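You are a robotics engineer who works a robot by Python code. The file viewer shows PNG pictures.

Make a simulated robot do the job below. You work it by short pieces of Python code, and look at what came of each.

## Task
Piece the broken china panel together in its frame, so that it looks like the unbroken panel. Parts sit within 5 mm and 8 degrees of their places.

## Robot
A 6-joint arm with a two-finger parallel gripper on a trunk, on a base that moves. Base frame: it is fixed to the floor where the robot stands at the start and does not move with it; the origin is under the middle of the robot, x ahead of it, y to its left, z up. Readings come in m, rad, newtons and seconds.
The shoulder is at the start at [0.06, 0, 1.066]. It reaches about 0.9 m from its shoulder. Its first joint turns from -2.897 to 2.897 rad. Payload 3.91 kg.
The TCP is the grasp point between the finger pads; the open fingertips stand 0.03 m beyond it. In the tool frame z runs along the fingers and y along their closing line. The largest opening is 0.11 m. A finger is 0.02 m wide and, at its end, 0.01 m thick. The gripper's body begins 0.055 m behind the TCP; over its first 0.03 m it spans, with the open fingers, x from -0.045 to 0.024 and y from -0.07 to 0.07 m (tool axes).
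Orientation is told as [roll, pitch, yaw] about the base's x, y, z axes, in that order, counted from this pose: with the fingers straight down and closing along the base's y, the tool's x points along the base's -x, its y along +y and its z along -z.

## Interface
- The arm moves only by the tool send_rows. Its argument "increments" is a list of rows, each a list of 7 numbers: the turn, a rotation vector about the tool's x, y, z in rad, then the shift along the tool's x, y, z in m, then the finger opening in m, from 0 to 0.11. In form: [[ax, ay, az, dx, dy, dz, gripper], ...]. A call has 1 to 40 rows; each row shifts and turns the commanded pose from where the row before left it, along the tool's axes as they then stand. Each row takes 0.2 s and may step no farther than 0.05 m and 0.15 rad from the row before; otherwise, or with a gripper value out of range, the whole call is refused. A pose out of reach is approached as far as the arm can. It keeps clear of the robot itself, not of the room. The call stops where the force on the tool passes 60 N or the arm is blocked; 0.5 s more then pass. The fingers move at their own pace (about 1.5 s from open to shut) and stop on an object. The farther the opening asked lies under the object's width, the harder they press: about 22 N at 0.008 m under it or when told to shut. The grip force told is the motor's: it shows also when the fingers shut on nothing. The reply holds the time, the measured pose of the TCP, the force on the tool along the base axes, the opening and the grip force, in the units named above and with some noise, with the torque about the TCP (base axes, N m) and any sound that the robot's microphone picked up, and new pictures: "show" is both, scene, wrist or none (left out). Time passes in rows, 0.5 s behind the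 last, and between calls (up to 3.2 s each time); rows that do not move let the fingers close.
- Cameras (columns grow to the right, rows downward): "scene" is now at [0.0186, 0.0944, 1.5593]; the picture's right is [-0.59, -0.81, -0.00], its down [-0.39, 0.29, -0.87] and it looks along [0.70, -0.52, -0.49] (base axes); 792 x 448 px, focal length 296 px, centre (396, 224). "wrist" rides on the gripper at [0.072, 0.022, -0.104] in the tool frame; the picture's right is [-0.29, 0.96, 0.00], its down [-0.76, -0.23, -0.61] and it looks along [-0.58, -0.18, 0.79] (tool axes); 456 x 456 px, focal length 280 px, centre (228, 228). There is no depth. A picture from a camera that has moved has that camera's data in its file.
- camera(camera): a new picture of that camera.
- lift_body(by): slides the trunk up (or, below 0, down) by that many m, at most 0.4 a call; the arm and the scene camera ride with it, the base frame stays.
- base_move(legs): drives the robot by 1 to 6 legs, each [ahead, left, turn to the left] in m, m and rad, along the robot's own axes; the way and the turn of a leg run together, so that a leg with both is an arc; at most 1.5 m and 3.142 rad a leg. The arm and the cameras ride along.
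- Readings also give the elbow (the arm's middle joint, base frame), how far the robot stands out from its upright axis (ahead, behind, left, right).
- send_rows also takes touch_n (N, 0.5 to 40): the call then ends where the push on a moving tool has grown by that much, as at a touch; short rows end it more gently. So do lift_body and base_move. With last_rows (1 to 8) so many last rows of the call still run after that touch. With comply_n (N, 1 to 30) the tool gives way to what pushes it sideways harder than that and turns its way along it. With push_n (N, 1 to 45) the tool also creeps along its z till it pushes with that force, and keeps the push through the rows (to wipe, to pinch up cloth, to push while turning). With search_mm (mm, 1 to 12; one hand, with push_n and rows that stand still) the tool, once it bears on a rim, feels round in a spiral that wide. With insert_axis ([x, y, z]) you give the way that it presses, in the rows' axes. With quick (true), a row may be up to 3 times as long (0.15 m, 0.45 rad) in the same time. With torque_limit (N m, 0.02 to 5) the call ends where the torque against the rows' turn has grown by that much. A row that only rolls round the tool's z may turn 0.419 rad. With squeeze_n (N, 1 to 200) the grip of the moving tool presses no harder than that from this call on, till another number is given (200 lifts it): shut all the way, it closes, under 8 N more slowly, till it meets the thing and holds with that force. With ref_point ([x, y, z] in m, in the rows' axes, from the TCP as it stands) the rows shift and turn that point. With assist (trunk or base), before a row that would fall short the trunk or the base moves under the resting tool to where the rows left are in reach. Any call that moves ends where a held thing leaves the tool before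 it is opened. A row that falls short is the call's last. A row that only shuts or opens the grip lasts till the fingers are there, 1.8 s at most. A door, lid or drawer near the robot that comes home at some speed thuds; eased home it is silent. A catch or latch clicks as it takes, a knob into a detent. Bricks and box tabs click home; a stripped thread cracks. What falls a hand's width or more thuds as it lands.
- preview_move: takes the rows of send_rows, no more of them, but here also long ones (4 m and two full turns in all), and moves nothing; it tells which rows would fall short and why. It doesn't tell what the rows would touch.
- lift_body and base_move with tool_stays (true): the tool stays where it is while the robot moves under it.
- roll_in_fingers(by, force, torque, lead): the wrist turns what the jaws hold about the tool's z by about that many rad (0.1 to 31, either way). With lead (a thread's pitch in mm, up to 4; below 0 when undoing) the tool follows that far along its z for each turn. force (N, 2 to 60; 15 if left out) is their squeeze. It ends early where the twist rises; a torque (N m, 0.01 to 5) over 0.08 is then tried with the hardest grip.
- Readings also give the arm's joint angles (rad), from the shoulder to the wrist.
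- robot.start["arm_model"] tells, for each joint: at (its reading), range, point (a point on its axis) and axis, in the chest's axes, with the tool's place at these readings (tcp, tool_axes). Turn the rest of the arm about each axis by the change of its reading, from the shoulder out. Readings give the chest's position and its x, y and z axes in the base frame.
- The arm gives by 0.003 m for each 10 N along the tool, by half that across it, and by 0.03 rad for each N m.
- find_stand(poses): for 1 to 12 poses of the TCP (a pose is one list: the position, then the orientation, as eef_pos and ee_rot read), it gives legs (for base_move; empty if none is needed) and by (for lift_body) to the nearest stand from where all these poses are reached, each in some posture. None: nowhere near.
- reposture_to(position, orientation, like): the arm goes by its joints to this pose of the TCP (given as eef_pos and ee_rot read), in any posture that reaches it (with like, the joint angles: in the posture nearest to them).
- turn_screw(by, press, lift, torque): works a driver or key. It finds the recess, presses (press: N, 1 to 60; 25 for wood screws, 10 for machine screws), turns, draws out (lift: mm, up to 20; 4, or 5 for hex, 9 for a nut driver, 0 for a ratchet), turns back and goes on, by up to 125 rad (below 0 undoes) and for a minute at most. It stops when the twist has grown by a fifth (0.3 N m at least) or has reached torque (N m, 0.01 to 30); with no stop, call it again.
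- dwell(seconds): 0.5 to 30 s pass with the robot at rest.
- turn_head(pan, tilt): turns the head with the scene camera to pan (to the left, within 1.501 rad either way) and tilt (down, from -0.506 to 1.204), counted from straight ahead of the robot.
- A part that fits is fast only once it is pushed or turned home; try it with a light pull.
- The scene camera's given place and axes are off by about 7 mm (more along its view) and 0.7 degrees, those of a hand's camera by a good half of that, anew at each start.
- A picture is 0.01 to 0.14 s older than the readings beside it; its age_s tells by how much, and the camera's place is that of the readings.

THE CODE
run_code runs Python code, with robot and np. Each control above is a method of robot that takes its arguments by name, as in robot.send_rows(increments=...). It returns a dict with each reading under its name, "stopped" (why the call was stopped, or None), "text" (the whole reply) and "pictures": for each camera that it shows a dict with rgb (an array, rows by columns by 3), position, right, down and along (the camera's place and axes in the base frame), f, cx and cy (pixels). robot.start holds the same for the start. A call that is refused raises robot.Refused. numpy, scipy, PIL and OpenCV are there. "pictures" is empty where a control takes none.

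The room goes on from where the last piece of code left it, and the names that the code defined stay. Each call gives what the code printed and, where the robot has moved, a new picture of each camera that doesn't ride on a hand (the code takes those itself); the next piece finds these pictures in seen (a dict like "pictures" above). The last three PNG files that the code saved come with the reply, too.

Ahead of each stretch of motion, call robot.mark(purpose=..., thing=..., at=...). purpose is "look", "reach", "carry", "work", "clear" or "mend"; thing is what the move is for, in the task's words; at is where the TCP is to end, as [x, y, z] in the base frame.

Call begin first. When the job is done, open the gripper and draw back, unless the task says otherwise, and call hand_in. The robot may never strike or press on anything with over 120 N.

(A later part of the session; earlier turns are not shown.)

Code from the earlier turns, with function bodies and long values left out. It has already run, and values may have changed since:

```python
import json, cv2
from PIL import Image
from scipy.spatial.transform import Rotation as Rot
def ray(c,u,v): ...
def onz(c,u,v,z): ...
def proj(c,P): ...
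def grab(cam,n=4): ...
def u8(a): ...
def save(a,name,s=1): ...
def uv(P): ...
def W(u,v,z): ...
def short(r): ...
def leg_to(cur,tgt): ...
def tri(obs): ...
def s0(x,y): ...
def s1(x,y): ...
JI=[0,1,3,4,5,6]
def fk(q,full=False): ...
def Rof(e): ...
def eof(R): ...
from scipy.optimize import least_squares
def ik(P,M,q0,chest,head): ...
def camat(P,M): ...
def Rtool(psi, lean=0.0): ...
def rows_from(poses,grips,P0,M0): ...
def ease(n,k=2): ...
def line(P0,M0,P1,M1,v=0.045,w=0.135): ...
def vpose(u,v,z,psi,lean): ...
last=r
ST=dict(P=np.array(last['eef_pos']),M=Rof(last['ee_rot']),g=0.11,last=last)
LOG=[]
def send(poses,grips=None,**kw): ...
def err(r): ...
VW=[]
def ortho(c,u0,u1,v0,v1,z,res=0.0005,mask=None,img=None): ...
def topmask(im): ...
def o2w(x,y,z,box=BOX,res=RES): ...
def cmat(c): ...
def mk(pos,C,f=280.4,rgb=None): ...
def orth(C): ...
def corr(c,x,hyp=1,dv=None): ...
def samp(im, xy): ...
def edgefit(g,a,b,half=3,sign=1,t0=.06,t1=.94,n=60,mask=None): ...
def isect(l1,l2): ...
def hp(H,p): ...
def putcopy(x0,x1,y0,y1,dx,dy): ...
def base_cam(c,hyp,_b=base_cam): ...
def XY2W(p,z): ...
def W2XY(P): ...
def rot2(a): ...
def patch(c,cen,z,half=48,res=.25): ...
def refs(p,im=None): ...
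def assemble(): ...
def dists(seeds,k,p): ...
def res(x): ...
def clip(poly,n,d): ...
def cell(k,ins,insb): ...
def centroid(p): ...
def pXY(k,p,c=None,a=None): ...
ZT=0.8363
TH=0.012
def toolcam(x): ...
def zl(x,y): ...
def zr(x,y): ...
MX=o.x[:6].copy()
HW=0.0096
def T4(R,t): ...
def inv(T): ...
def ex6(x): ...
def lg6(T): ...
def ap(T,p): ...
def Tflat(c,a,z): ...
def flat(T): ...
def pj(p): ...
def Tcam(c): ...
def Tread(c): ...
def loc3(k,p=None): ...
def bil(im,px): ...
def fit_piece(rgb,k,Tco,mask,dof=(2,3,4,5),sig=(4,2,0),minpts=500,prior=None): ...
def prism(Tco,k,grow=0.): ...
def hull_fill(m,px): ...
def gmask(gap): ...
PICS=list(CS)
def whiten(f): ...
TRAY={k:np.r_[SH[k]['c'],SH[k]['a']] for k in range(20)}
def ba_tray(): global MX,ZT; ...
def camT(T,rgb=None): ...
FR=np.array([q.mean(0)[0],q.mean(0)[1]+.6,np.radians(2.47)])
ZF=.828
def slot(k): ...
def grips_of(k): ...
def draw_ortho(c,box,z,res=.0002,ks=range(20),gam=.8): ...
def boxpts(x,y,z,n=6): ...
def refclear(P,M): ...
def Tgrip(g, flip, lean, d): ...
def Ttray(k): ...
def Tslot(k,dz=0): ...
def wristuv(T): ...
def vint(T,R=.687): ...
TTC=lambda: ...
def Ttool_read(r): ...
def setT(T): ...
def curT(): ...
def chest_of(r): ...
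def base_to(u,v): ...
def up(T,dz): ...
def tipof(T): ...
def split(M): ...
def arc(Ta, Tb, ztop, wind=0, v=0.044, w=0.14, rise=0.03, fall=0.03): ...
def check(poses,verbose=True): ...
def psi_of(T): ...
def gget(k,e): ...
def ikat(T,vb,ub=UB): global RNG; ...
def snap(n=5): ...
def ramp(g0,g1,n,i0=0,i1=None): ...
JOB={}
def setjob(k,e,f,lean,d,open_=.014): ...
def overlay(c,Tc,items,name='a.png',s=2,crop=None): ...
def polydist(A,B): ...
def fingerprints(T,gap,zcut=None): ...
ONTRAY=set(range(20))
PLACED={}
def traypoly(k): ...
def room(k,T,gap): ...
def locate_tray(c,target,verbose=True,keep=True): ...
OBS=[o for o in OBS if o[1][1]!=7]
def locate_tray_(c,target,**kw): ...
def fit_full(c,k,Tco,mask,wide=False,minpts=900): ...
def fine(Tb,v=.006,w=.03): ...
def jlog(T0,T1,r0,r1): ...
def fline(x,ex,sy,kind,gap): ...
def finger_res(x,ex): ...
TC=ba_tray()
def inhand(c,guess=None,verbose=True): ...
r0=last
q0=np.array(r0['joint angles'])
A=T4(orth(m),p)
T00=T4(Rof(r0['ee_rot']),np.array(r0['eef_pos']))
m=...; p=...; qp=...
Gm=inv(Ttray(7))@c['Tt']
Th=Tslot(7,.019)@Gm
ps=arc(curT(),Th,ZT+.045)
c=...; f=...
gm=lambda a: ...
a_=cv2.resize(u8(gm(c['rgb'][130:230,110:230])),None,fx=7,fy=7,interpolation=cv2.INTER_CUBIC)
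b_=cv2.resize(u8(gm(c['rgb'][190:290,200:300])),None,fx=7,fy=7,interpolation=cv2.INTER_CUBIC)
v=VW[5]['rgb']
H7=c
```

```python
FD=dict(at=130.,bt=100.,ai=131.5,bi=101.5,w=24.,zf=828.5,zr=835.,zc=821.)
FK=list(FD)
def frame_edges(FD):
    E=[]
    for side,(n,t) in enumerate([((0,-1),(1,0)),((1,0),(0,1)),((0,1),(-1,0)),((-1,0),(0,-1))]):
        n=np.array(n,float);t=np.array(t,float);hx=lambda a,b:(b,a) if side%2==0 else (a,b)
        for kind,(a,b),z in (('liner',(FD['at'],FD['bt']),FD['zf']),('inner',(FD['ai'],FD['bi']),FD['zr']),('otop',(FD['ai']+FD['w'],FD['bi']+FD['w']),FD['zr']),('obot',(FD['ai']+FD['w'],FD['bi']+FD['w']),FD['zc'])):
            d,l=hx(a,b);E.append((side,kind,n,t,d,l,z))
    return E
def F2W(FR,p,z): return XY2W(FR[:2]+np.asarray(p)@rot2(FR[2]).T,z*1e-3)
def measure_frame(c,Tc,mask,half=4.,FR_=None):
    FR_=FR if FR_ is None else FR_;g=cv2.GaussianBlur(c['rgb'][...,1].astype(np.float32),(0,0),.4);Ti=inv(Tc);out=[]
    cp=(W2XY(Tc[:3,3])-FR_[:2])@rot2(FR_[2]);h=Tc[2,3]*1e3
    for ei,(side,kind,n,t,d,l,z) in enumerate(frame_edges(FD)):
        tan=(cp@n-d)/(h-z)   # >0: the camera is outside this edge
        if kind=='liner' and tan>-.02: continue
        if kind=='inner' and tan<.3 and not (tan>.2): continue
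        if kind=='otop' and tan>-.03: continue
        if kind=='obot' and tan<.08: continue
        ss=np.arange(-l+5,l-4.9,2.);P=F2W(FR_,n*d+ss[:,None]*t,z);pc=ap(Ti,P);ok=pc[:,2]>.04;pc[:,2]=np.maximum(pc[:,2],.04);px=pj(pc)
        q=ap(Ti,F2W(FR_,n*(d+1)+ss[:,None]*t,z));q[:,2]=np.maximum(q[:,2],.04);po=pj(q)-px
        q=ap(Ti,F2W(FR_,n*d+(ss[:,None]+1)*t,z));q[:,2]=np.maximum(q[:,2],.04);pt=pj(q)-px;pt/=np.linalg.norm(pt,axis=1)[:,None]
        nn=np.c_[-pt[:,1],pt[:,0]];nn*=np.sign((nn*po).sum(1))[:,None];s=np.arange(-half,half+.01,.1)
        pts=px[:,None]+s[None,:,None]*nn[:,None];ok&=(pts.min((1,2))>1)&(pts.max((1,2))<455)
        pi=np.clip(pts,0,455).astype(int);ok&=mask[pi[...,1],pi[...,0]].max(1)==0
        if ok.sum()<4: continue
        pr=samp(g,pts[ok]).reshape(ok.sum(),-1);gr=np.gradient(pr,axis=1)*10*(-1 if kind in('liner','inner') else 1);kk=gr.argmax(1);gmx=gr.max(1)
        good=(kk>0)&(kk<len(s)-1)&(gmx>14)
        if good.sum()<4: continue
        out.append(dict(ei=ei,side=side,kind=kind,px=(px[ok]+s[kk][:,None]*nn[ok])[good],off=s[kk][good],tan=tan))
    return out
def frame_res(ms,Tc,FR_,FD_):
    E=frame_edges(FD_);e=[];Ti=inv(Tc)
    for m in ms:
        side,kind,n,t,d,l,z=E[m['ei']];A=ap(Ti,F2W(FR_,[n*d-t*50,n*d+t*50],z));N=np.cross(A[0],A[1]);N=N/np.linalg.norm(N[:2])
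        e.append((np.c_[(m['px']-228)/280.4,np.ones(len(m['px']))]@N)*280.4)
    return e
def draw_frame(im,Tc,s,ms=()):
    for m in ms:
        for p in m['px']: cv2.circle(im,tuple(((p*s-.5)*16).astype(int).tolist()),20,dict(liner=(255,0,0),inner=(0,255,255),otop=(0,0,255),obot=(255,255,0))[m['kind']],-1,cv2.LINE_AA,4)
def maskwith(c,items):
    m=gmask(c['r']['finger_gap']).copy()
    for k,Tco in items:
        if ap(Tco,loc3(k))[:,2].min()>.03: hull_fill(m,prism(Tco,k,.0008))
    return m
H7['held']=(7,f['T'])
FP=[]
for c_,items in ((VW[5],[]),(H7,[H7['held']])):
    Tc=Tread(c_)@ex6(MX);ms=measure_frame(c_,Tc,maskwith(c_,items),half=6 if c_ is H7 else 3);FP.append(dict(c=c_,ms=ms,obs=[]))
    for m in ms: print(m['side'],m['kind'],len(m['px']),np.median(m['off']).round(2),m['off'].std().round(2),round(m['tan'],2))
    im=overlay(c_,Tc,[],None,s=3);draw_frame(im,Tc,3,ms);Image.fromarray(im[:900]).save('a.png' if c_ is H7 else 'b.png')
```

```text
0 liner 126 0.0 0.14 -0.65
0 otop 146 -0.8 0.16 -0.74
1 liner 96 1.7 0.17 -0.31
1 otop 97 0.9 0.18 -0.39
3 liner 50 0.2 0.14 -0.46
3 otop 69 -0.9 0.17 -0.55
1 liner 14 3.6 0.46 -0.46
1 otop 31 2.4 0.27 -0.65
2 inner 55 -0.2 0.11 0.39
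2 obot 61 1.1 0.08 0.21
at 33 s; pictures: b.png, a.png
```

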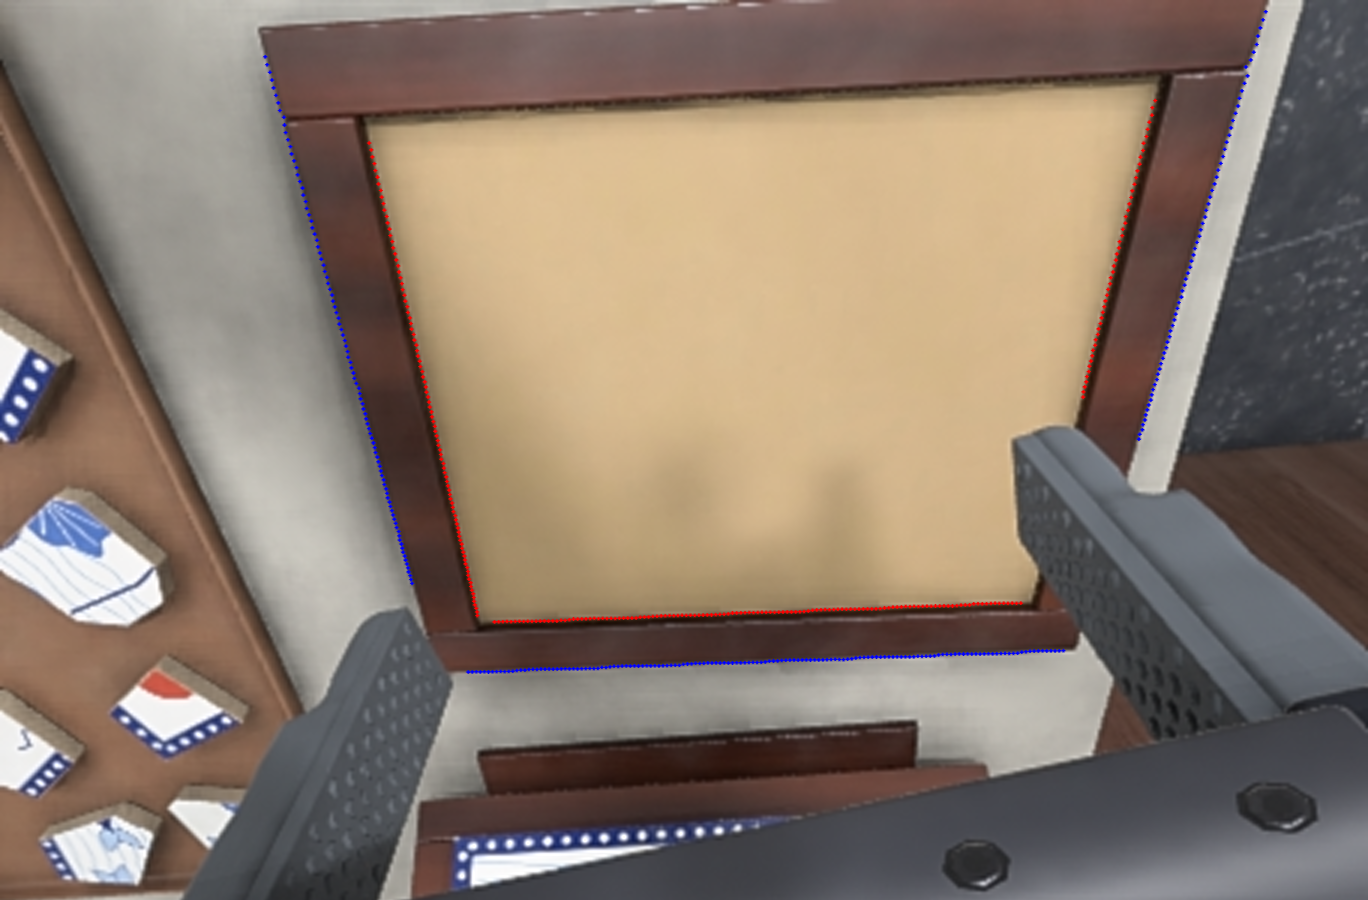

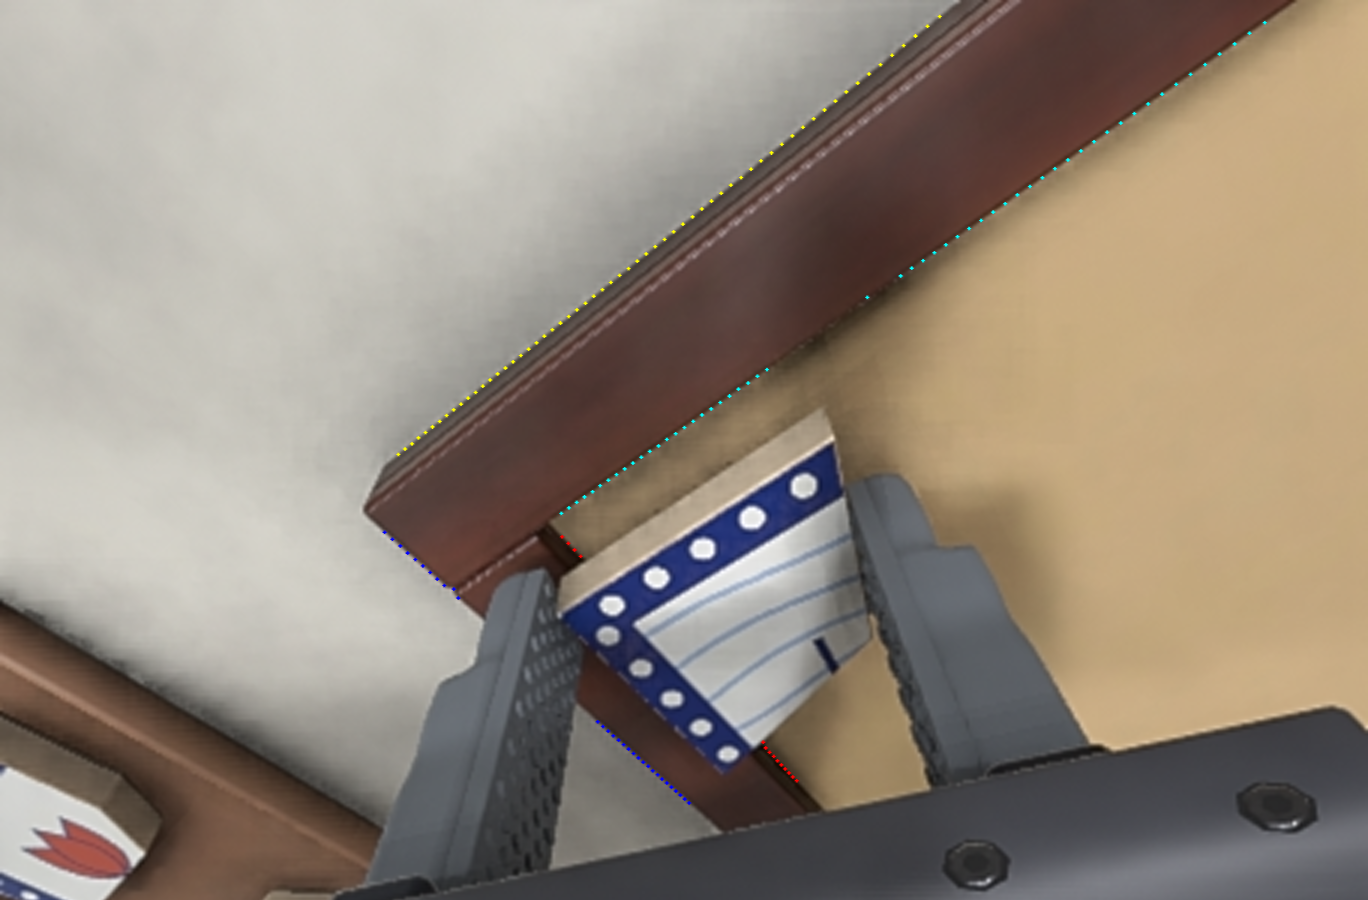

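```python
def mkFD(x): return dict(at=x[0],bt=x[0]-30,ai=x[1],bi=x[1]-30,w=x[2],zf=x[3],zr=x[4],zc=x[5])
FX0=np.array([131,131.5,24,829,835,821.]);FXS=np.array([1,1,2,3,3,3.]);FX=FX0.copy()
def wedge(es): return np.concatenate([e/(.22*np.sqrt(max(1,len(e)/2.5))) for e in es]) if es else np.zeros(0)
# extra lines in the overview: near outer edge and the rail joints
g=VW[5]['rgb'][...,1].astype(np.float32)
l=edgefit(g,(87,9.5),(200,2.8),2.5,-1,.05,.95);print(l)
FP[0]['ms']=[m for m in FP[0]['ms'] if m['side']!=2]+[dict(ei=2*4+2,side=2,kind='otop',px=np.linspace(l[0],l[1],20))]
FP[0]['obs']=[(o[1],o[2]) for o in OBS if o[0]==4]
FP[0]['ms'].append(dict(ei=2*4+1,side=2,kind='inner',px=np.array([(80+190/7,277/7),(330+510/7,163/7)])))
FP[0]['ms'].append(dict(ei=0*4+1,side=0,kind='inner',px=np.array([(120+220/7,165+320/7),(290+430/7,165+268/7)])))
Tc=Tread(H7)@ex6(MX);f16=fit_full(H7,16,inv(Tc)@Ttray(16),maskwith(H7,[H7['held']]));print(None if f16 is None else (f16['frac'],f16['rms'],lg6(inv(inv(Tc)@Ttray(16))@f16['T'])))
FP[1]['obs']=[(('tray',16),f16)] if f16 else []
EPOCH={}
def ba_frame(verbose=True):
    global FR,FD,FX,ZF
    n=len(FP);TR=[Tread(p['c'])@ex6(MX) for p in FP];keys=sorted({key for p in FP for key,f in p['obs'] if key[0]!='tray'});Ls=[[whiten(f) for key,f in p['obs']] for p in FP]
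    def res(x):
        fr=FR+x[:3]*[1,1,1e-3];fd=mkFD(x[3:9]);e=[(x[3:9]-FX0)/FXS]
        for j,p in enumerate(FP):
            d=x[9+6*j:15+6*j];Tc=TR[j]@ex6(d);e+= [d/[.9,.9,.9,.7,.7,.7],wedge(frame_res(p['ms'],Tc,fr,fd))]
            for (key,f),L in zip(p['obs'],Ls[j]):
                if key[0]=='tray': Tw=Ttray(key[1])
                else:
                    s=EPOCH[key]+x[9+6*n+3*keys.index(key):][:3]*[1,1,1e-3];Tw=Tflat(s[:2],s[2],fd['zf']*1e-3+TH)
                e.append(L@lg6(inv(f['T'])@inv(Tc)@Tw))
            if 'floor' in p: e.append([((Tc@p['floor'])[2,3]*1e3-12-fd['zf'])/.5])
        return np.concatenate(e)
    o=least_squares(res,np.r_[0,0,0,FX,np.zeros(6*n+3*len(keys))]);sd=np.sqrt(np.diag(np.linalg.inv(o.jac.T@o.jac)))
    FR=FR+o.x[:3]*[1,1,1e-3];FX=o.x[3:9].copy();FD=mkFD(FX);ZF=FD['zf']*1e-3
    for i,key in enumerate(keys): EPOCH[key]=EPOCH[key]+o.x[9+6*n+3*i:][:3]*[1,1,1e-3]
    if verbose: print('FR',FR[:2].round(2),np.degrees(FR[2]).round(3),'dims',FX.round(2),'sd',sd[:9].round(2),'cost',round(o.cost,1));print(o.x[9:9+6*n].reshape(-1,6).round(2))
    for j,p in enumerate(FP):
        p['Tc']=TR[j]@ex6(o.x[9+6*j:15+6*j])
        if verbose>1: print([(m['side'],m['kind'],round(float(e.mean()),2)) for m,e in zip(p['ms'],frame_res(p['ms'],p['Tc'],FR,FD))])
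ba_frame(2)
Tp=FP[1]['Tc']@inv(TTC())@inv(JOB['Gm']);s=flat(Tp);print('held piece vs slot',(s[0]-slot(7)[:2])@rot2(FR[2]),np.degrees(s[1]-FR[2]),s[2]-ZF-TH)
Tp=FP[1]['Tc']@H7['held'][1];s=flat(Tp);print('held piece vs slot',(s[0]-slot(7)[:2])@rot2(FR[2]),np.degrees(s[1]-FR[2]),s[2]-ZF-TH)
```

```text
(array([86.9617,  8.8529]), array([199.985 ,   2.5469]), np.float64(0.11103096975539008))
(np.float64(0.5749502982107356), np.float64(0.03633068718145402), array([-1.937 , -2.7131, -6.3725, -4.0243,  1.993 ,  1.1901]))
FR [-265.06 -778.05] 2.467 dims [130.76 131.29  23.98 829.62 835.65 819.29] sd [0.31 0.38 0.76 0.47 0.22 0.17 1.16 0.71 1.16] cost 15.3
[[-0.4   0.13 -0.11  0.8  -0.33 -0.18]
 [ 0.51 -0.35  0.19  0.47 -1.44 -0.93]]
[(0, 'liner', 0.02), (0, 'otop', 0.05), (1, 'liner', 0.05), (1, 'otop', 0.04), (3, 'liner', -0.03), (3, 'otop', 0.01), (2, 'otop', 0.01), (2, 'inner', 0.08), (0, 'inner', -0.04)]
[(1, 'liner', -0.02), (1, 'otop', -0.07), (2, 'inner', -0.03), (2, 'obot', -0.02)]
held piece vs slot [-0.7658 -4.5022] 0.0931422817009825 0.01700847640346138
held piece vs slot [-0.7872 -4.4208] 0.10372364132827694 0.017005687226959287
at 33 s; pictures: none, as the robot has not moved
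```

```python
def Tgoal(k,off=(0,0,0),dz=0):
    s=slot(k);return Tflat(s[:2]+rot2(FR[2])@np.array(off[:2],float),s[2]+np.radians(off[2]),ZF+TH+dz)
def blend(Ta,Tb,t): return Ta[:3,3]+(Tb[:3,3]-Ta[:3,3])*t,Ta[:3,:3]@Rot.from_rotvec(Rot.from_matrix(Ta[:3,:3].T@Tb[:3,:3]).as_rotvec()*t).as_matrix()
def relpiece(k,Tp):
    s=flat(Tp);return np.r_[(s[0]-slot(k)[:2])@rot2(FR[2]),np.degrees((s[1]-FR[2]+np.pi)%(2*np.pi)-np.pi),(s[2]-ZF-TH)*1e3]
Tt=FP[1]['Tc']@inv(TTC());setT(Tt);T0=curT();r0=ST['last'];Tg=Tgoal(7,(-.3,-.5,0))@JOB['Gm'];h0=(Tt[2,3]-Tg[2,3])*1e3
hs=[h0-2.5,h0-6,8,5.5,3.5,2.2,1.3,.5,-.3,-1.1,-1.9,-2.7];fr=[.35,.8,1]+[1]*9
ps=[]
for h,t in zip(hs,fr):
    P,M=blend(T0,Tg,t);P[2]=Tg[2,3]+h*1e-3;ps.append((P,M))
robot.mark(purpose='carry',thing='piece of the china panel (bottom right corner)',at=Tg[:3,3].tolist())
r=send(ps,touch_n=2.5);print(short(r));jlog(T0,Tg,r0,r)
c=snap();f,Gm2=inhand(c);c['held']=(7,f['T']);Tc=Tread(c)@ex6(MX);ms=measure_frame(c,Tc,maskwith(c,[c['held']]),half=6)
FP.append(dict(c=c,ms=ms,obs=[]));ba_frame(2);Tc=FP[-1]['Tc']
print('held',relpiece(7,Tc@f['T']),relpiece(7,Tc@inv(TTC())@inv(JOB['Gm'])))
print('tips over floor',((ap(Tc@inv(TTC()),[(sx*HW,sy*.03,.03) for sx in (1,-1) for sy in (1,-1)])[:,2]-ZF)*1e3).round(2))
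im=overlay(c,Tc,[(7,Tc@f['T'],(0,255,0))],None,s=3);draw_frame(im,Tc,3,ms);Image.fromarray(im[:900]).save('a.png')
```

```text
{'stopped': "stopped in row 9: the force on the tool changed by as much as was asked; the commanded pose now lies on the row's line, as far along as the tool got", 'time': 35.8, 'eef_pos': [0.659, -0.2448, 0.87], 'ee_rot': [-0.004, -0.076, -0.966], 'ft_force': [1.0, 0.1, -0.7], 'finger_gap': 0.0539, 'grip_force': 10.3, 'joint angles': [-0.792, 1.161, 0.0, 0.829, -0.077, 1.126, 1.201], 'robot x, y, heading': [-0.0024, -0.3221, -0.594], 'chest position': [-0.003, -0.3211, 1.0667]}
  dq cmd [ -4.  20.  16.  -1. -33.   5.] miss [-3.7 -5.6  2.6 -0.7  1.5  5.6]
  in hand: frac 0.98 rms 0.051 piece vs plan (tool axes) [ 3.  -0.9 -1.5 -0.4 -0.1  0.9] sd [15.8 18.   6.8  0.5  0.7  1.2]
FR [-264.97 -777.94] 2.467 dims [130.59 131.21  23.93 830.06 835.91 819.41] sd [0.3  0.37 0.68 0.46 0.21 0.17 1.12 0.68 1.04] cost 31.6
[[-0.41  0.19 -0.16  0.73 -0.34 -0.14]
 [ 0.6  -0.32  0.35  0.38 -1.34 -0.81]
 [ 0.37  0.29 -0.03  0.78 -1.13  0.16]]
[(0, 'liner', 0.04), (0, 'otop', 0.03), (1, 'liner', 0.06), (1, 'otop', 0.05), (3, 'liner', -0.02), (3, 'otop', 0.0), (2, 'otop', 0.0), (2, 'inner', 0.1), (0, 'inner', -0.04)]
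[(1, 'liner', -0.02), (1, 'otop', -0.05), (2, 'inner', -0.06), (2, 'obot', 0.0)]
[(1, 'liner', -0.03), (1, 'otop', -0.01), (2, 'inner', 0.03), (2, 'obot', -0.02)]
held [-1.6682  0.7395  0.0929  2.1185] [-1.6553  0.6685  0.0729  2.146 ]
tips over floor [7.82 8.05 9.25 9.48]
at 36 s; pictures: scene, a.png
```

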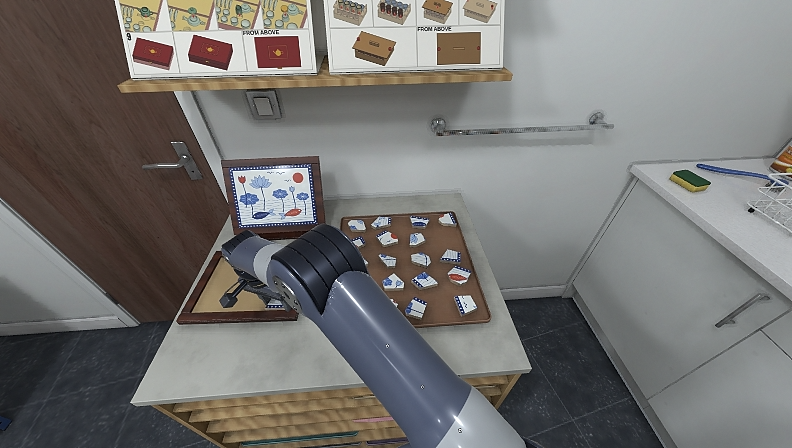

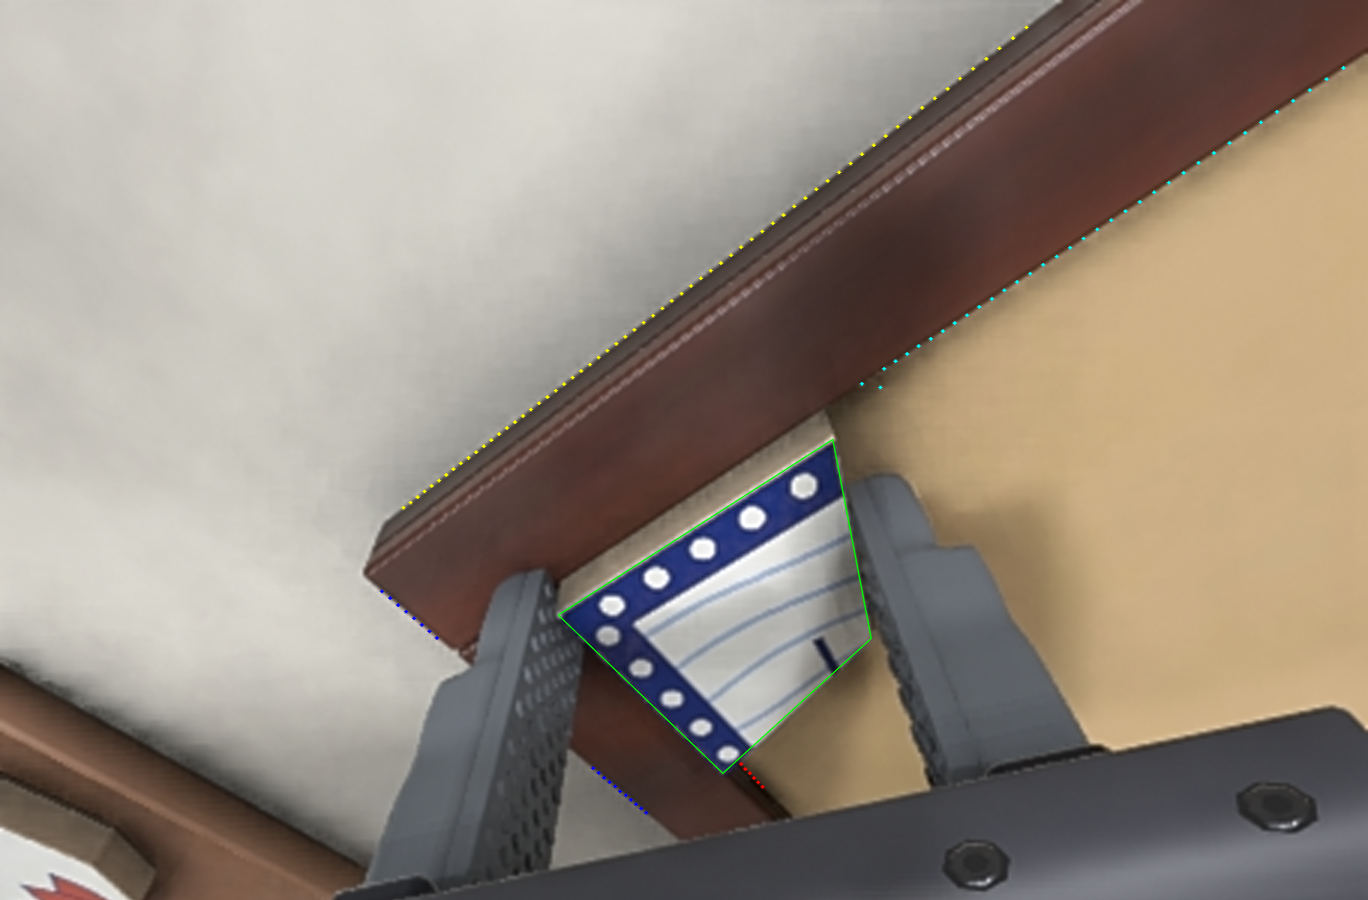

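```python
def Tfk(r):
    p,m=fk(r['joint angles']);return T4(orth(m),p)
CH=dict(C=Tfk(r));ERRS=[]
def send(poses,grips=None,**kw):
    if grips is None: grips=[ST['g']]*len(poses)
    rows=rows_from(poses,grips,ST['P'],ST['M']);q0=np.array(ST['last']['joint angles']);t0=ST['last']['time']
    r=robot.send_rows(increments=rows,**kw)
    C=CH['C'];Cs=[C]
    for w in rows: C=C@T4(Rot.from_rotvec(w[:3]).as_matrix(),w[3:6]);Cs.append(C)
    n=len(rows)
    if r['stopped']:
        import re;m=re.search(r'row (\d+)',r['stopped']);n=int(m.group(1)) if m else n;A,B=Cs[n-1],Cs[n];d=B[:3,3]-A[:3,3]
        t=(Tfk(r)[:3,3]-A[:3,3])@d/max(d@d,1e-12);C=T4(B[:3,:3],A[:3,3]+d*t if d@d>1e-9 else A[:3,3])
        setT(Ttool_read(r))
    else: ST['P']=np.array(poses[-1][0]);ST['M']=poses[-1][1]
    CH['C']=C;ST['last']=r;ST['g']=grips[n-1];LOG.append((poses[-1],r))
    qc,e,_=ik(C[:3,3],C[:3,:3],r['joint angles'],np.zeros(3),0);F=Tfk(r);ej=(np.array(r['joint angles'])-qc)[JI]*1e3
    az=Rot.from_euler('z',qc[0]).as_matrix();et=az@(tipof(F)-tipof(C))*1e3
    ERRS.append(((qc-q0)[JI]*1e3,ej,et));print('  [%d rows %.1fs] dq'%(n,r['time']-t0),((qc-q0)[JI]*1e3).round(),'ej',ej.round(1),'tip err rad/tan/z',et.round(1),'gap',r['finger_gap'],'F',r['ft_force'],r['stopped'] and r['stopped'][:60])
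    if 'sound' in r['text'] or 'heard' in r['text']: print(r['text'])
    return r
def look_frame(c,held=None,half=5):
    Tc=Tread(c)@ex6(MX);items=[]
    if held is not None:
        f,_=inhand(c);c['held']=(held,f['T']);items=[c['held']]
    ms=measure_frame(c,Tc,maskwith(c,items),half=half);return ms
Tt=Tc@inv(TTC());setT(Tt);T0=curT();Tg=Tgoal(7,(.3,.3,0))@JOB['Gm'];Tg[2,3]=T0[2,3]+.0002;Tg[:3,:3]=T0[:3,:3]
robot.mark(purpose='carry',thing='piece of the china panel (bottom right corner)',at=Tg[:3,3].tolist())
r=send([blend(T0,Tg,t) for t in (.3,.7,1)])
c=snap();ms=look_frame(c,7);FP.append(dict(c=c,ms=ms,obs=[]));ba_frame(0);Tc=FP[-1]['Tc']
print('held',relpiece(7,Tc@c['held'][1]),FX)
```

```text
[3 rows 1.1s] dq [ 3. -4.  7. -0. -4. -2.] ej [ 0.4 -0.3 -3.   2.   1.5  0.3] tip err rad/tan/z [0.9 0.2 1.1] gap 0.0539 F [-0.4, 0.4, -1.6] None
  in hand: frac 0.98 rms 0.051 piece vs plan (tool axes) [ 3.1 -1.3 -1.7 -0.4 -0.1  0.9] sd [15.7 17.8  6.7  0.5  0.7  1.1]
held [-0.5388  0.2086  0.1198  2.4779] [130.4545 131.1387  23.8758 830.4235 836.1403 819.4679]
at 37 s; pictures: scene
```

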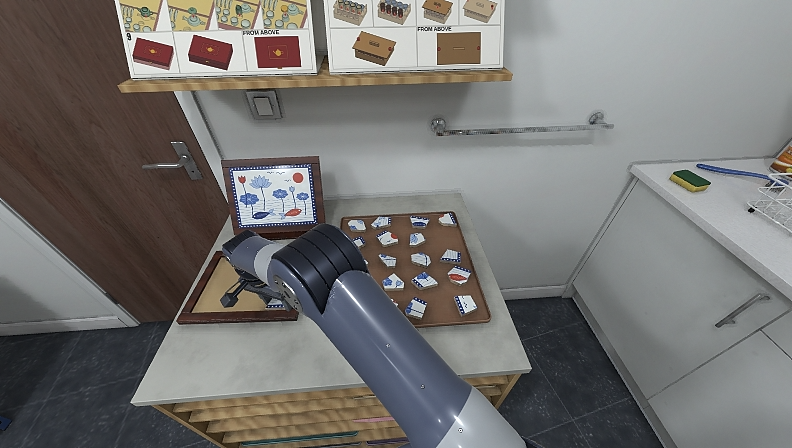

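```python
T0=curT()
robot.mark(purpose='clear',thing='piece of the china panel (bottom right corner)',at=up(T0,.016)[:3,3].tolist())
ps=[(T0[:3,3],T0[:3,:3])]+[(up(T0,dz)[:3,3],T0[:3,:3]) for dz in (.003,.010,.016)]
r=send(ps,[.061]*4)
c=snap();Tc=Tread(c)@ex6(MX);ms=measure_frame(c,Tc,maskwith(c,[(7,inv(Tc)@Tslot(7))]),half=5)
f=fit_full(c,7,inv(Tc)@Tslot(7),gmask(r['finger_gap']));print(f['frac'],f['rms'],lg6(inv(inv(Tc)@Tslot(7))@f['T']))
EPOCH[('p',7,0)]=slot(7).copy();FP.append(dict(c=c,ms=ms,obs=[(('p',7,0),f)]));ba_frame(2);Tc=FP[-1]['Tc']
print(relpiece(7,Tc@f['T']),EPOCH[('p',7,0)]-slot(7))
im=overlay(c,Tc,[(7,Tc@f['T'],(0,255,0))],None,s=3);draw_frame(im,Tc,3,ms);Image.fromarray(im[:900]).save('a.png')
```

```text
[4 rows 1.4s] dq [ -0. -24.   1.  -1.  26.  -3.] ej [ 0.4  0.5 -2.6  1.1  2.3  0.7] tip err rad/tan/z [ 0.3 -0.   0.4] gap 0.0607 F [0.7, -0.1, 0.3] None
1.0 0.05489379120540688 [-0.582   9.3753  8.6102  0.7327 -0.4867 -1.7828]
FR [-264.9 -777.7] 2.492 dims [130.09 131.02  23.8  831.4  836.6  820.04] sd [0.28 0.32 0.58 0.34 0.19 0.16 0.73 0.56 0.87] cost 37.7
[[-0.4   0.23 -0.05  0.71 -0.31 -0.16]
 [ 0.71 -0.37  0.77  0.29 -1.15 -0.6 ]
 [ 0.32  0.19  0.21  0.75 -0.86  0.19]
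 [ 0.11  0.41 -0.53  0.56 -0.87  0.3 ]
 [ 0.41  0.36 -0.28  0.61 -0.98  0.07]]
[(0, 'liner', 0.1), (0, 'otop', -0.01), (1, 'liner', 0.06), (1, 'otop', 0.08), (3, 'liner', -0.0), (3, 'otop', -0.02), (2, 'otop', -0.0), (2, 'inner', 0.14), (0, 'inner', -0.04)]
[(1, 'liner', -0.02), (1, 'otop', -0.03), (2, 'inner', -0.09), (2, 'obot', 0.02)]
[(1, 'liner', 0.0), (1, 'otop', -0.03), (2, 'inner', 0.01), (2, 'obot', -0.0)]
[(1, 'liner', -0.04), (1, 'otop', 0.01), (2, 'inner', 0.04), (2, 'obot', -0.05)]
[(1, 'liner', -0.02), (1, 'otop', -0.01), (2, 'inner', -0.02), (2, 'obot', 0.01)]
[-0.2655 -0.4943  0.4573  0.0748] [-0.1912 -0.5483  0.0061]
at 38 s; pictures: scene, a.png
```

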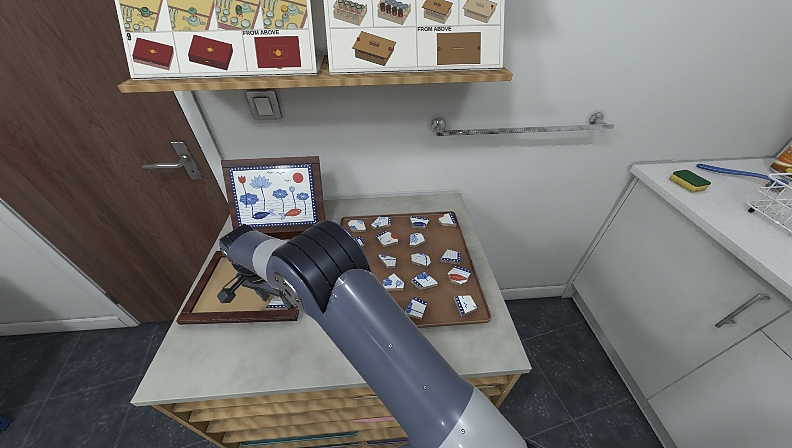

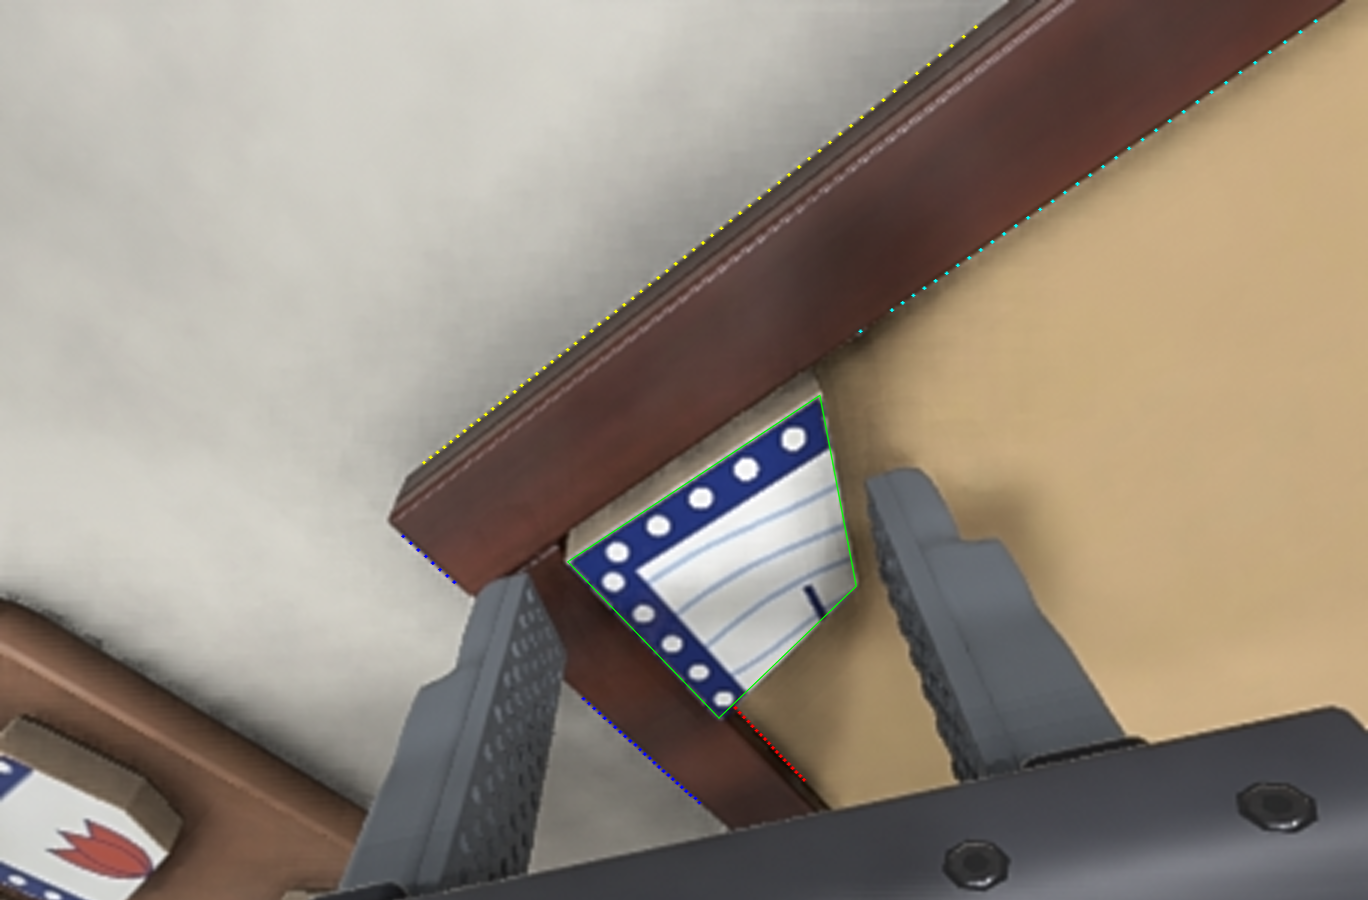

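```python
FP[2]['floor']=FP[2]['c']['held'][1];FX0=np.array([130,131,24,832,837,820.]);FXS=np.array([.3,.3,.5,2,2,2.]);ba_frame()
PLACED[7]=EPOCH[('p',7,0)].copy()
rows_=[]
def strip(cm,u0,u1,v0,v1,z):
    im,ok=ortho(cm,u0,u1,v0,v1,z,.00005);return u8((np.clip(im,0,255)/255)**.8*300)[::8]
for z in (.832,):
    L_=[]
    for nm,cm,u in (('VW3',camT(TC[3],VW[3]['rgb']),.66),('VW2',camT(TC[2],VW[2]['rgb']),.88),('VW5',camT(TC[4],VW[5]['rgb']),.77),('H7',camT(FP[1]['Tc'],H7['rgb']),.65),('H7b',camT(FP[2]['Tc'],FP[2]['c']['rgb']),.655)):
        t=strip(cm,u,u+.03,.005,.04,z).copy();p=uv(cm['position']);cv2.putText(t,'%s tan %.2f'%(nm,(.022-p[1])/(p[2]-z)),(5,20),0,.6,(255,255,0),2);L_.append(t[:74,:700])
    R_=[]
    for nm,cm,u in (('VW0',camT(TC[0],VW[0]['rgb']),.66),('VW1',camT(TC[1],VW[1]['rgb']),.88),('P5',camT(PICS[5]['Tc'],PICS[5]['rgb']),.87),('P6',camT(PICS[6]['Tc'],PICS[6]['rgb']),.89),('P8',camT(PICS[8]['Tc'],PICS[8]['rgb']),.89)):
        t=strip(cm,u,u+.03,-.415,-.38,z).copy();p=uv(cm['position']);cv2.putText(t,'%s tan %.2f'%(nm,(-.397-p[1])/(p[2]-z)),(5,20),0,.6,(255,255,0),2);R_.append(t[:74,:700])
    im=np.hstack([np.vstack(L_),np.vstack(R_)]).copy()
    for x in range(0,1400,100): cv2.line(im,(x,355),(x,370),(0,255,0))
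save(im,'a.png')
```

```text
FR [-264.94 -777.58] 2.492 dims [129.87 130.97  23.79 832.   836.83 820.38] sd [0.26 0.28 0.58 0.2  0.15 0.15 0.44 0.48 0.74] cost 36.9
[[-0.37  0.24 -0.05  0.76 -0.3  -0.25]
 [ 0.73 -0.37  0.82  0.28 -1.13 -0.57]
 [ 0.35  0.14  0.26  0.7  -0.83  0.34]
 [ 0.1   0.4  -0.51  0.55 -0.83  0.32]
 [ 0.33  0.39 -0.32  0.63 -0.94 -0.03]]
at 38 s; pictures: a.png
```

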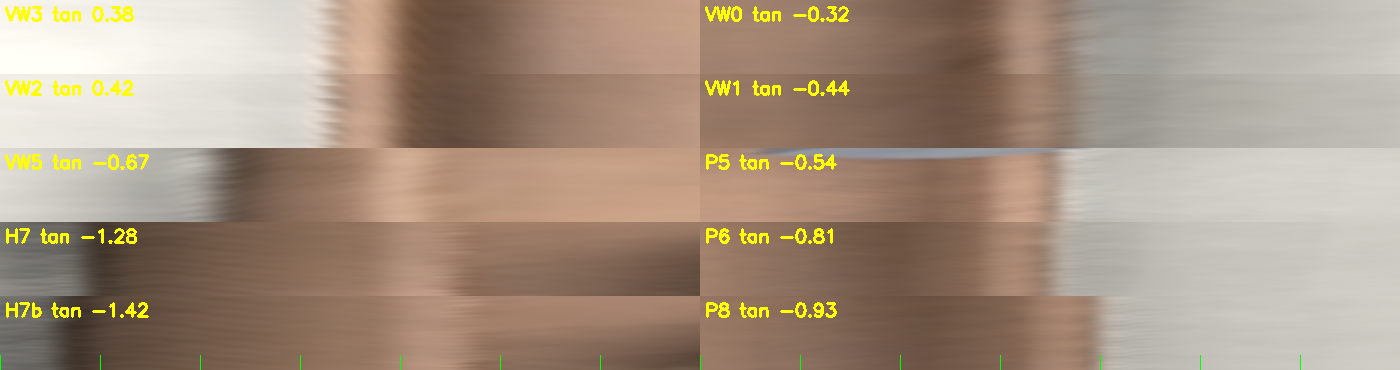

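```python
NAMES={k:'piece %d of the china panel'%k for k in range(20)}
def settle(Th,dzs=(.0055,.002,0)): return [(up(Th,dz)[:3,3],Th[:3,:3]) for dz in dzs]
def path(Ta,Th,ztop,wind=0): return arc(Ta,up(Th,.011),ztop,wind)+settle(Th)
def show_tray(c,name='a.png'): overlay(c,c['Tc'],[(k,Ttray(k),(0,255,0)) for k in ONTRAY],name,s=3,crop=(0,300,0,456))
def approach(h=.016,wind=0,shift=(0,0,0),pre=()):
    k=JOB['k'];Th=up(Ttray(k)@JOB['G']@T4(np.eye(3),shift),h+JOB['d']);setT(curT())
    print('room',room(k,Ttray(k)@JOB['G'],JOB['open']))
    ps=path(curT(),Th,ZT+.04,wind)
    if not check(ps): print('NOT SENT');return None
    robot.mark(purpose='reach',thing=NAMES[k],at=(Ttray(k)@JOB['G'])[:3,3].tolist())
    r=send(ps,[JOB['open']]*len(ps));c=snap();mv=locate_tray(c,k);show_tray(c);ST['c']=c
    print('tool vs wanted',lg6(inv(up(Ttray(k)@JOB['G']@T4(np.eye(3),shift),h+JOB['d']))@c['Tt']).round(1));return mv
setT(FP[-1]['Tc']@inv(TTC()))
setjob(3,0,-1,-24,.0065,.012)
print(ikat(Ttray(3)@JOB['G'],-.267),ikat(Tslot(3)@JOB['G'],-.267),JOB['G'][:3,1],JOB['g']['n'])
approach()
```

```text
(array([ 0.14,  1.44,  0.  ,  0.32,  0.11,  0.97, -0.26]), np.float64(0.0)) (array([-0.74,  1.27,  0.  ,  0.66, -0.36,  0.94,  0.96]), np.float64(0.0)) [-1.  0. -0.] [ 1. -0.]
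room [(14.0, 2, 'rim', 32.7), (91.5, 2, 'rim', -7.8)]
rows 19 ikerr 0.0000 j4min 0.31 j6 0.85..1.17 j7 -0.25..1.20 refclear 0.171 wristz 1.11
  [19 rows 4.7s] dq [  935.   286.  -532.   182.  -136. -1455.] ej [-0.5 -4.8  9.9 -0.9 -3.8  0.3] tip err rad/tan/z [-1.1  0.2 -0.1] gap 0.0666 F [-0.9, -0.6, -0.3] None
  piece 2 frac 0.86 rms 0.041 [ 0.5  2.9 -2.7  0.6 -1.2  0. ]
  piece 3 frac 1.00 rms 0.037 [13.7 -3.9 -7.2 -0.7 -0.6  1.6]
  cam corr [-0.16 -0.25 -0.02 -0.66  0.59  0.58] target moved [-0.22  0.3  -2.32] cost 1.9
tool vs wanted [-0.4  0.7  1.1 -0.  -2.7  0.9]
at 43 s; pictures: scene, a.png
```

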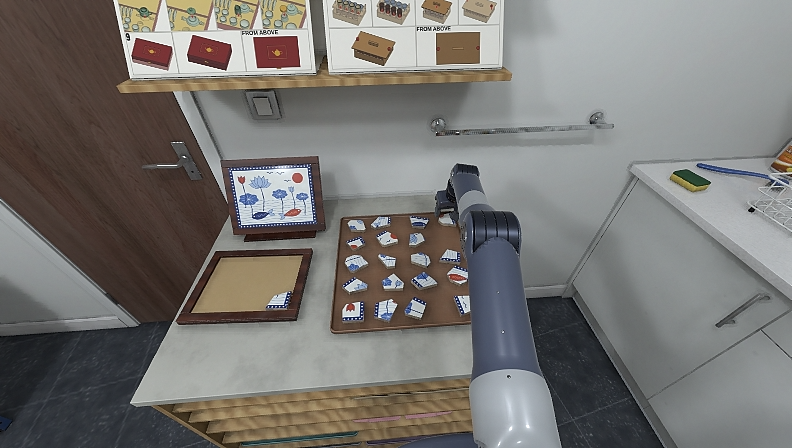

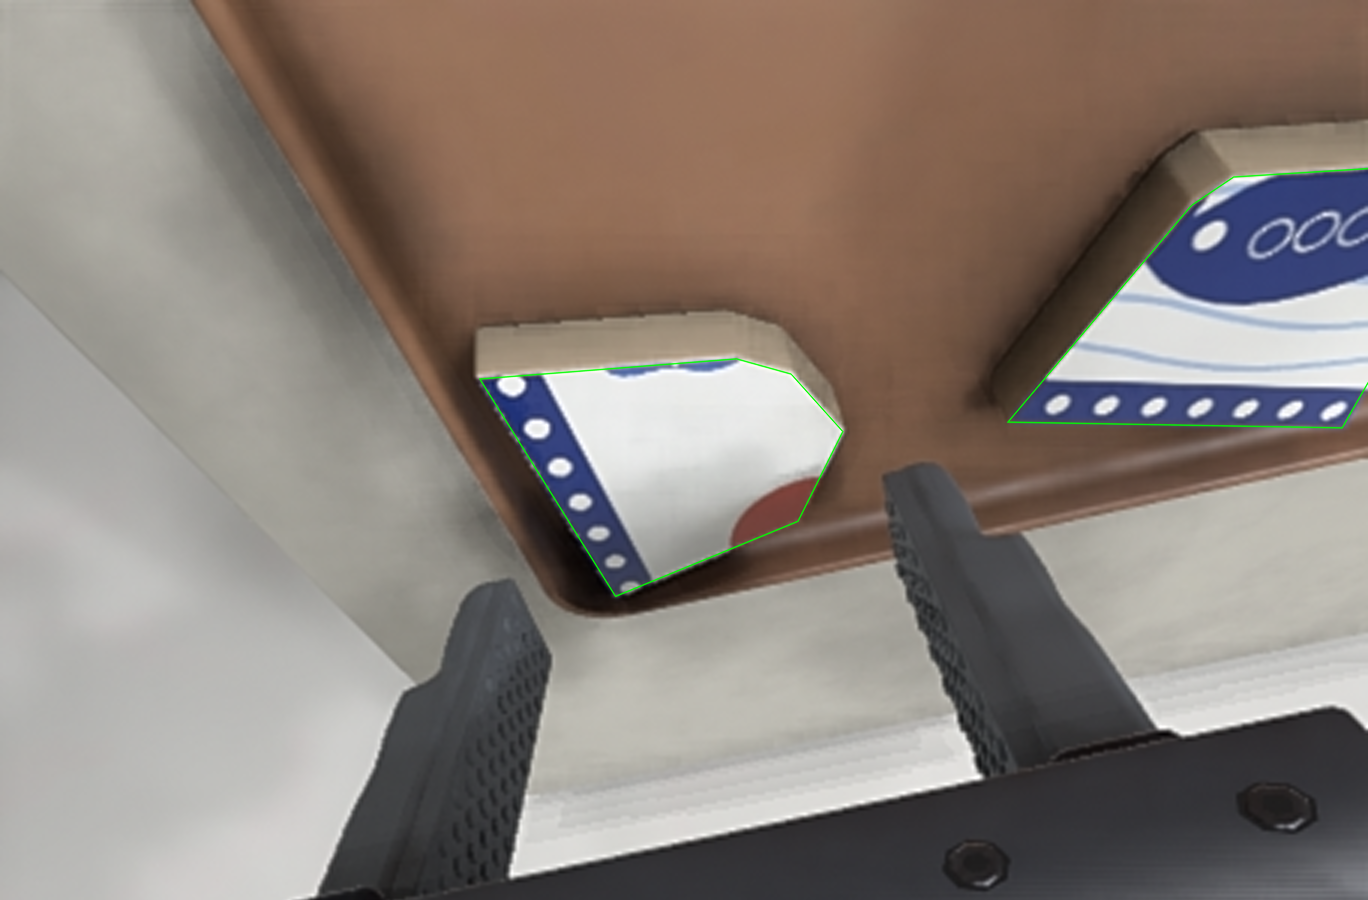

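```python
def descend(Tg,hs,fr=None,grips=None,**kw):
    T0=curT();ps=[]
    for i,h in enumerate(hs):
        t=1 if fr is None or i>=len(fr) else fr[i];P,M=blend(T0,Tg,t);P[2]=Tg[2,3]+h*1e-3;ps.append((P,M))
    return send(ps,grips,**kw)
def tipdepth(c,k):
    Tp=inv(Ttray(k))@c['Tt'];g=c['r']['finger_gap']/2;return (ap(Tp,[(sx*HW,sy*g,.03) for sx in (1,-1) for sy in (1,-1)])[:,2]*1e3).round(2)
c=ST['c'];setT(c['Tt']);Tg=up(Ttray(3)@JOB['G'],.0042);h0=(ST['P'][2]-Tg[2,3])*1e3
r=descend(Tg,[h0-3,h0-8,5,2.5,1,.3,0],[.4,.9],grips=[.062]*7,touch_n=3)
c=snap();locate_tray(c,3);show_tray(c);print(tipdepth(c,3),lg6(inv(Tg)@c['Tt']).round(1))
```

```text
[7 rows 1.6s] dq [ -3.  25.   2.   1. -29.  -1.] ej [-1.8 -5.8 10.  -1.  -1.9  2. ] tip err rad/tan/z [-1.4  1.1  0.5] gap 0.0617 F [-0.8, 0.3, 0.6] None
  piece 2 frac 0.77 rms 0.045 [ 1.3  4.3 -3.3  0.5 -0.3  0.1]
  piece 3 frac 1.00 rms 0.033 [ 2.2 -8.4 -1.8 -0.2 -0.5  0.4]
  cam corr [-0.06 -0.13 -0.04 -0.34  0.19  0.2 ] target moved [ 0.01 -0.05  0.77] cost 0.6
[ 2.05  2.14 -5.73 -5.65] [-0.8  1.5  1.5 -0.2  1.1 -0.2]
at 45 s; pictures: scene, a.png
```

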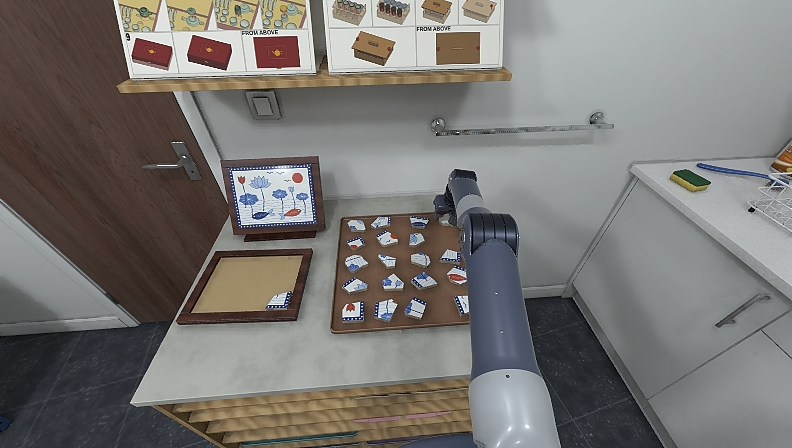

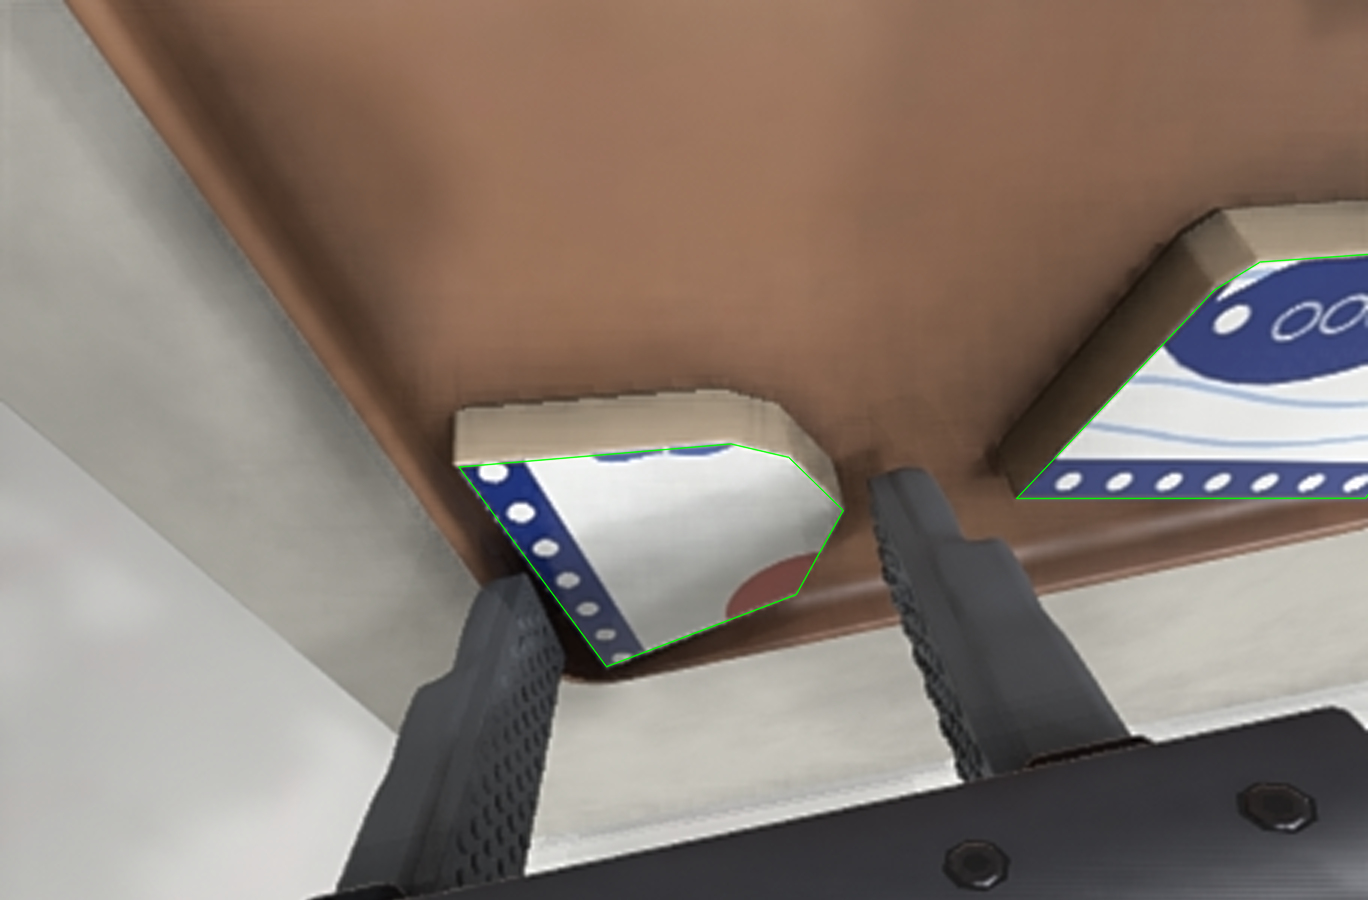

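```python
setT(c['Tt']);T0=curT();ydir=T0[:3,1].copy();ydir[2]=0
ps=[(T0[:3,3]+ydir*y*1e-3-[0,0,z*1e-3],T0[:3,:3]) for y,z in ((2,.2),(5,.3),(7.5,.3),(8.5,.5),(8,2),(7.2,3.6),(7,4.4))]
robot.mark(purpose='work',thing=NAMES[3],at=ps[-1][0].tolist())
r=send(ps,touch_n=4)
TRAY[3][:2]+=W2XY(ydir*.006);OBS=[o for o in OBS if o[1][1]!=3]
c=snap();locate_tray(c,3);show_tray(c);print(tipdepth(c,3),lg6(inv(Ttray(3)@JOB['G'])@c['Tt']).round(1))
```

```text
[3 rows 1.2s] dq [-3.  2. -2. -1. -3.  3.] ej [-1.  -9.4 15.8 -6.1 -5.7  3. ] tip err rad/tan/z [-1.5 -0.5  1.1] gap 0.0617 F [0.7, 0.3, 0.4] stopped in row 3: the force on the tool changed by as much a
  piece 2 frac 0.81 rms 0.044 [ 2.7  0.9 -3.   0.4 -1.1 -0.2]
  piece 3 frac 1.00 rms 0.032 [ 1.2 -9.2 -2.   4.6  0.   0.2]
  cam corr [-0.12 -0.21 -0.   -0.58  0.36  0.55] target moved [ 5.21 -0.48  0.4 ] cost 1.6
[ 2.21  1.9  -5.55 -5.86] [ 4.9  2.5 -1.2 -1.   2.4 -4.4]
at 46 s; pictures: scene, a.png
```

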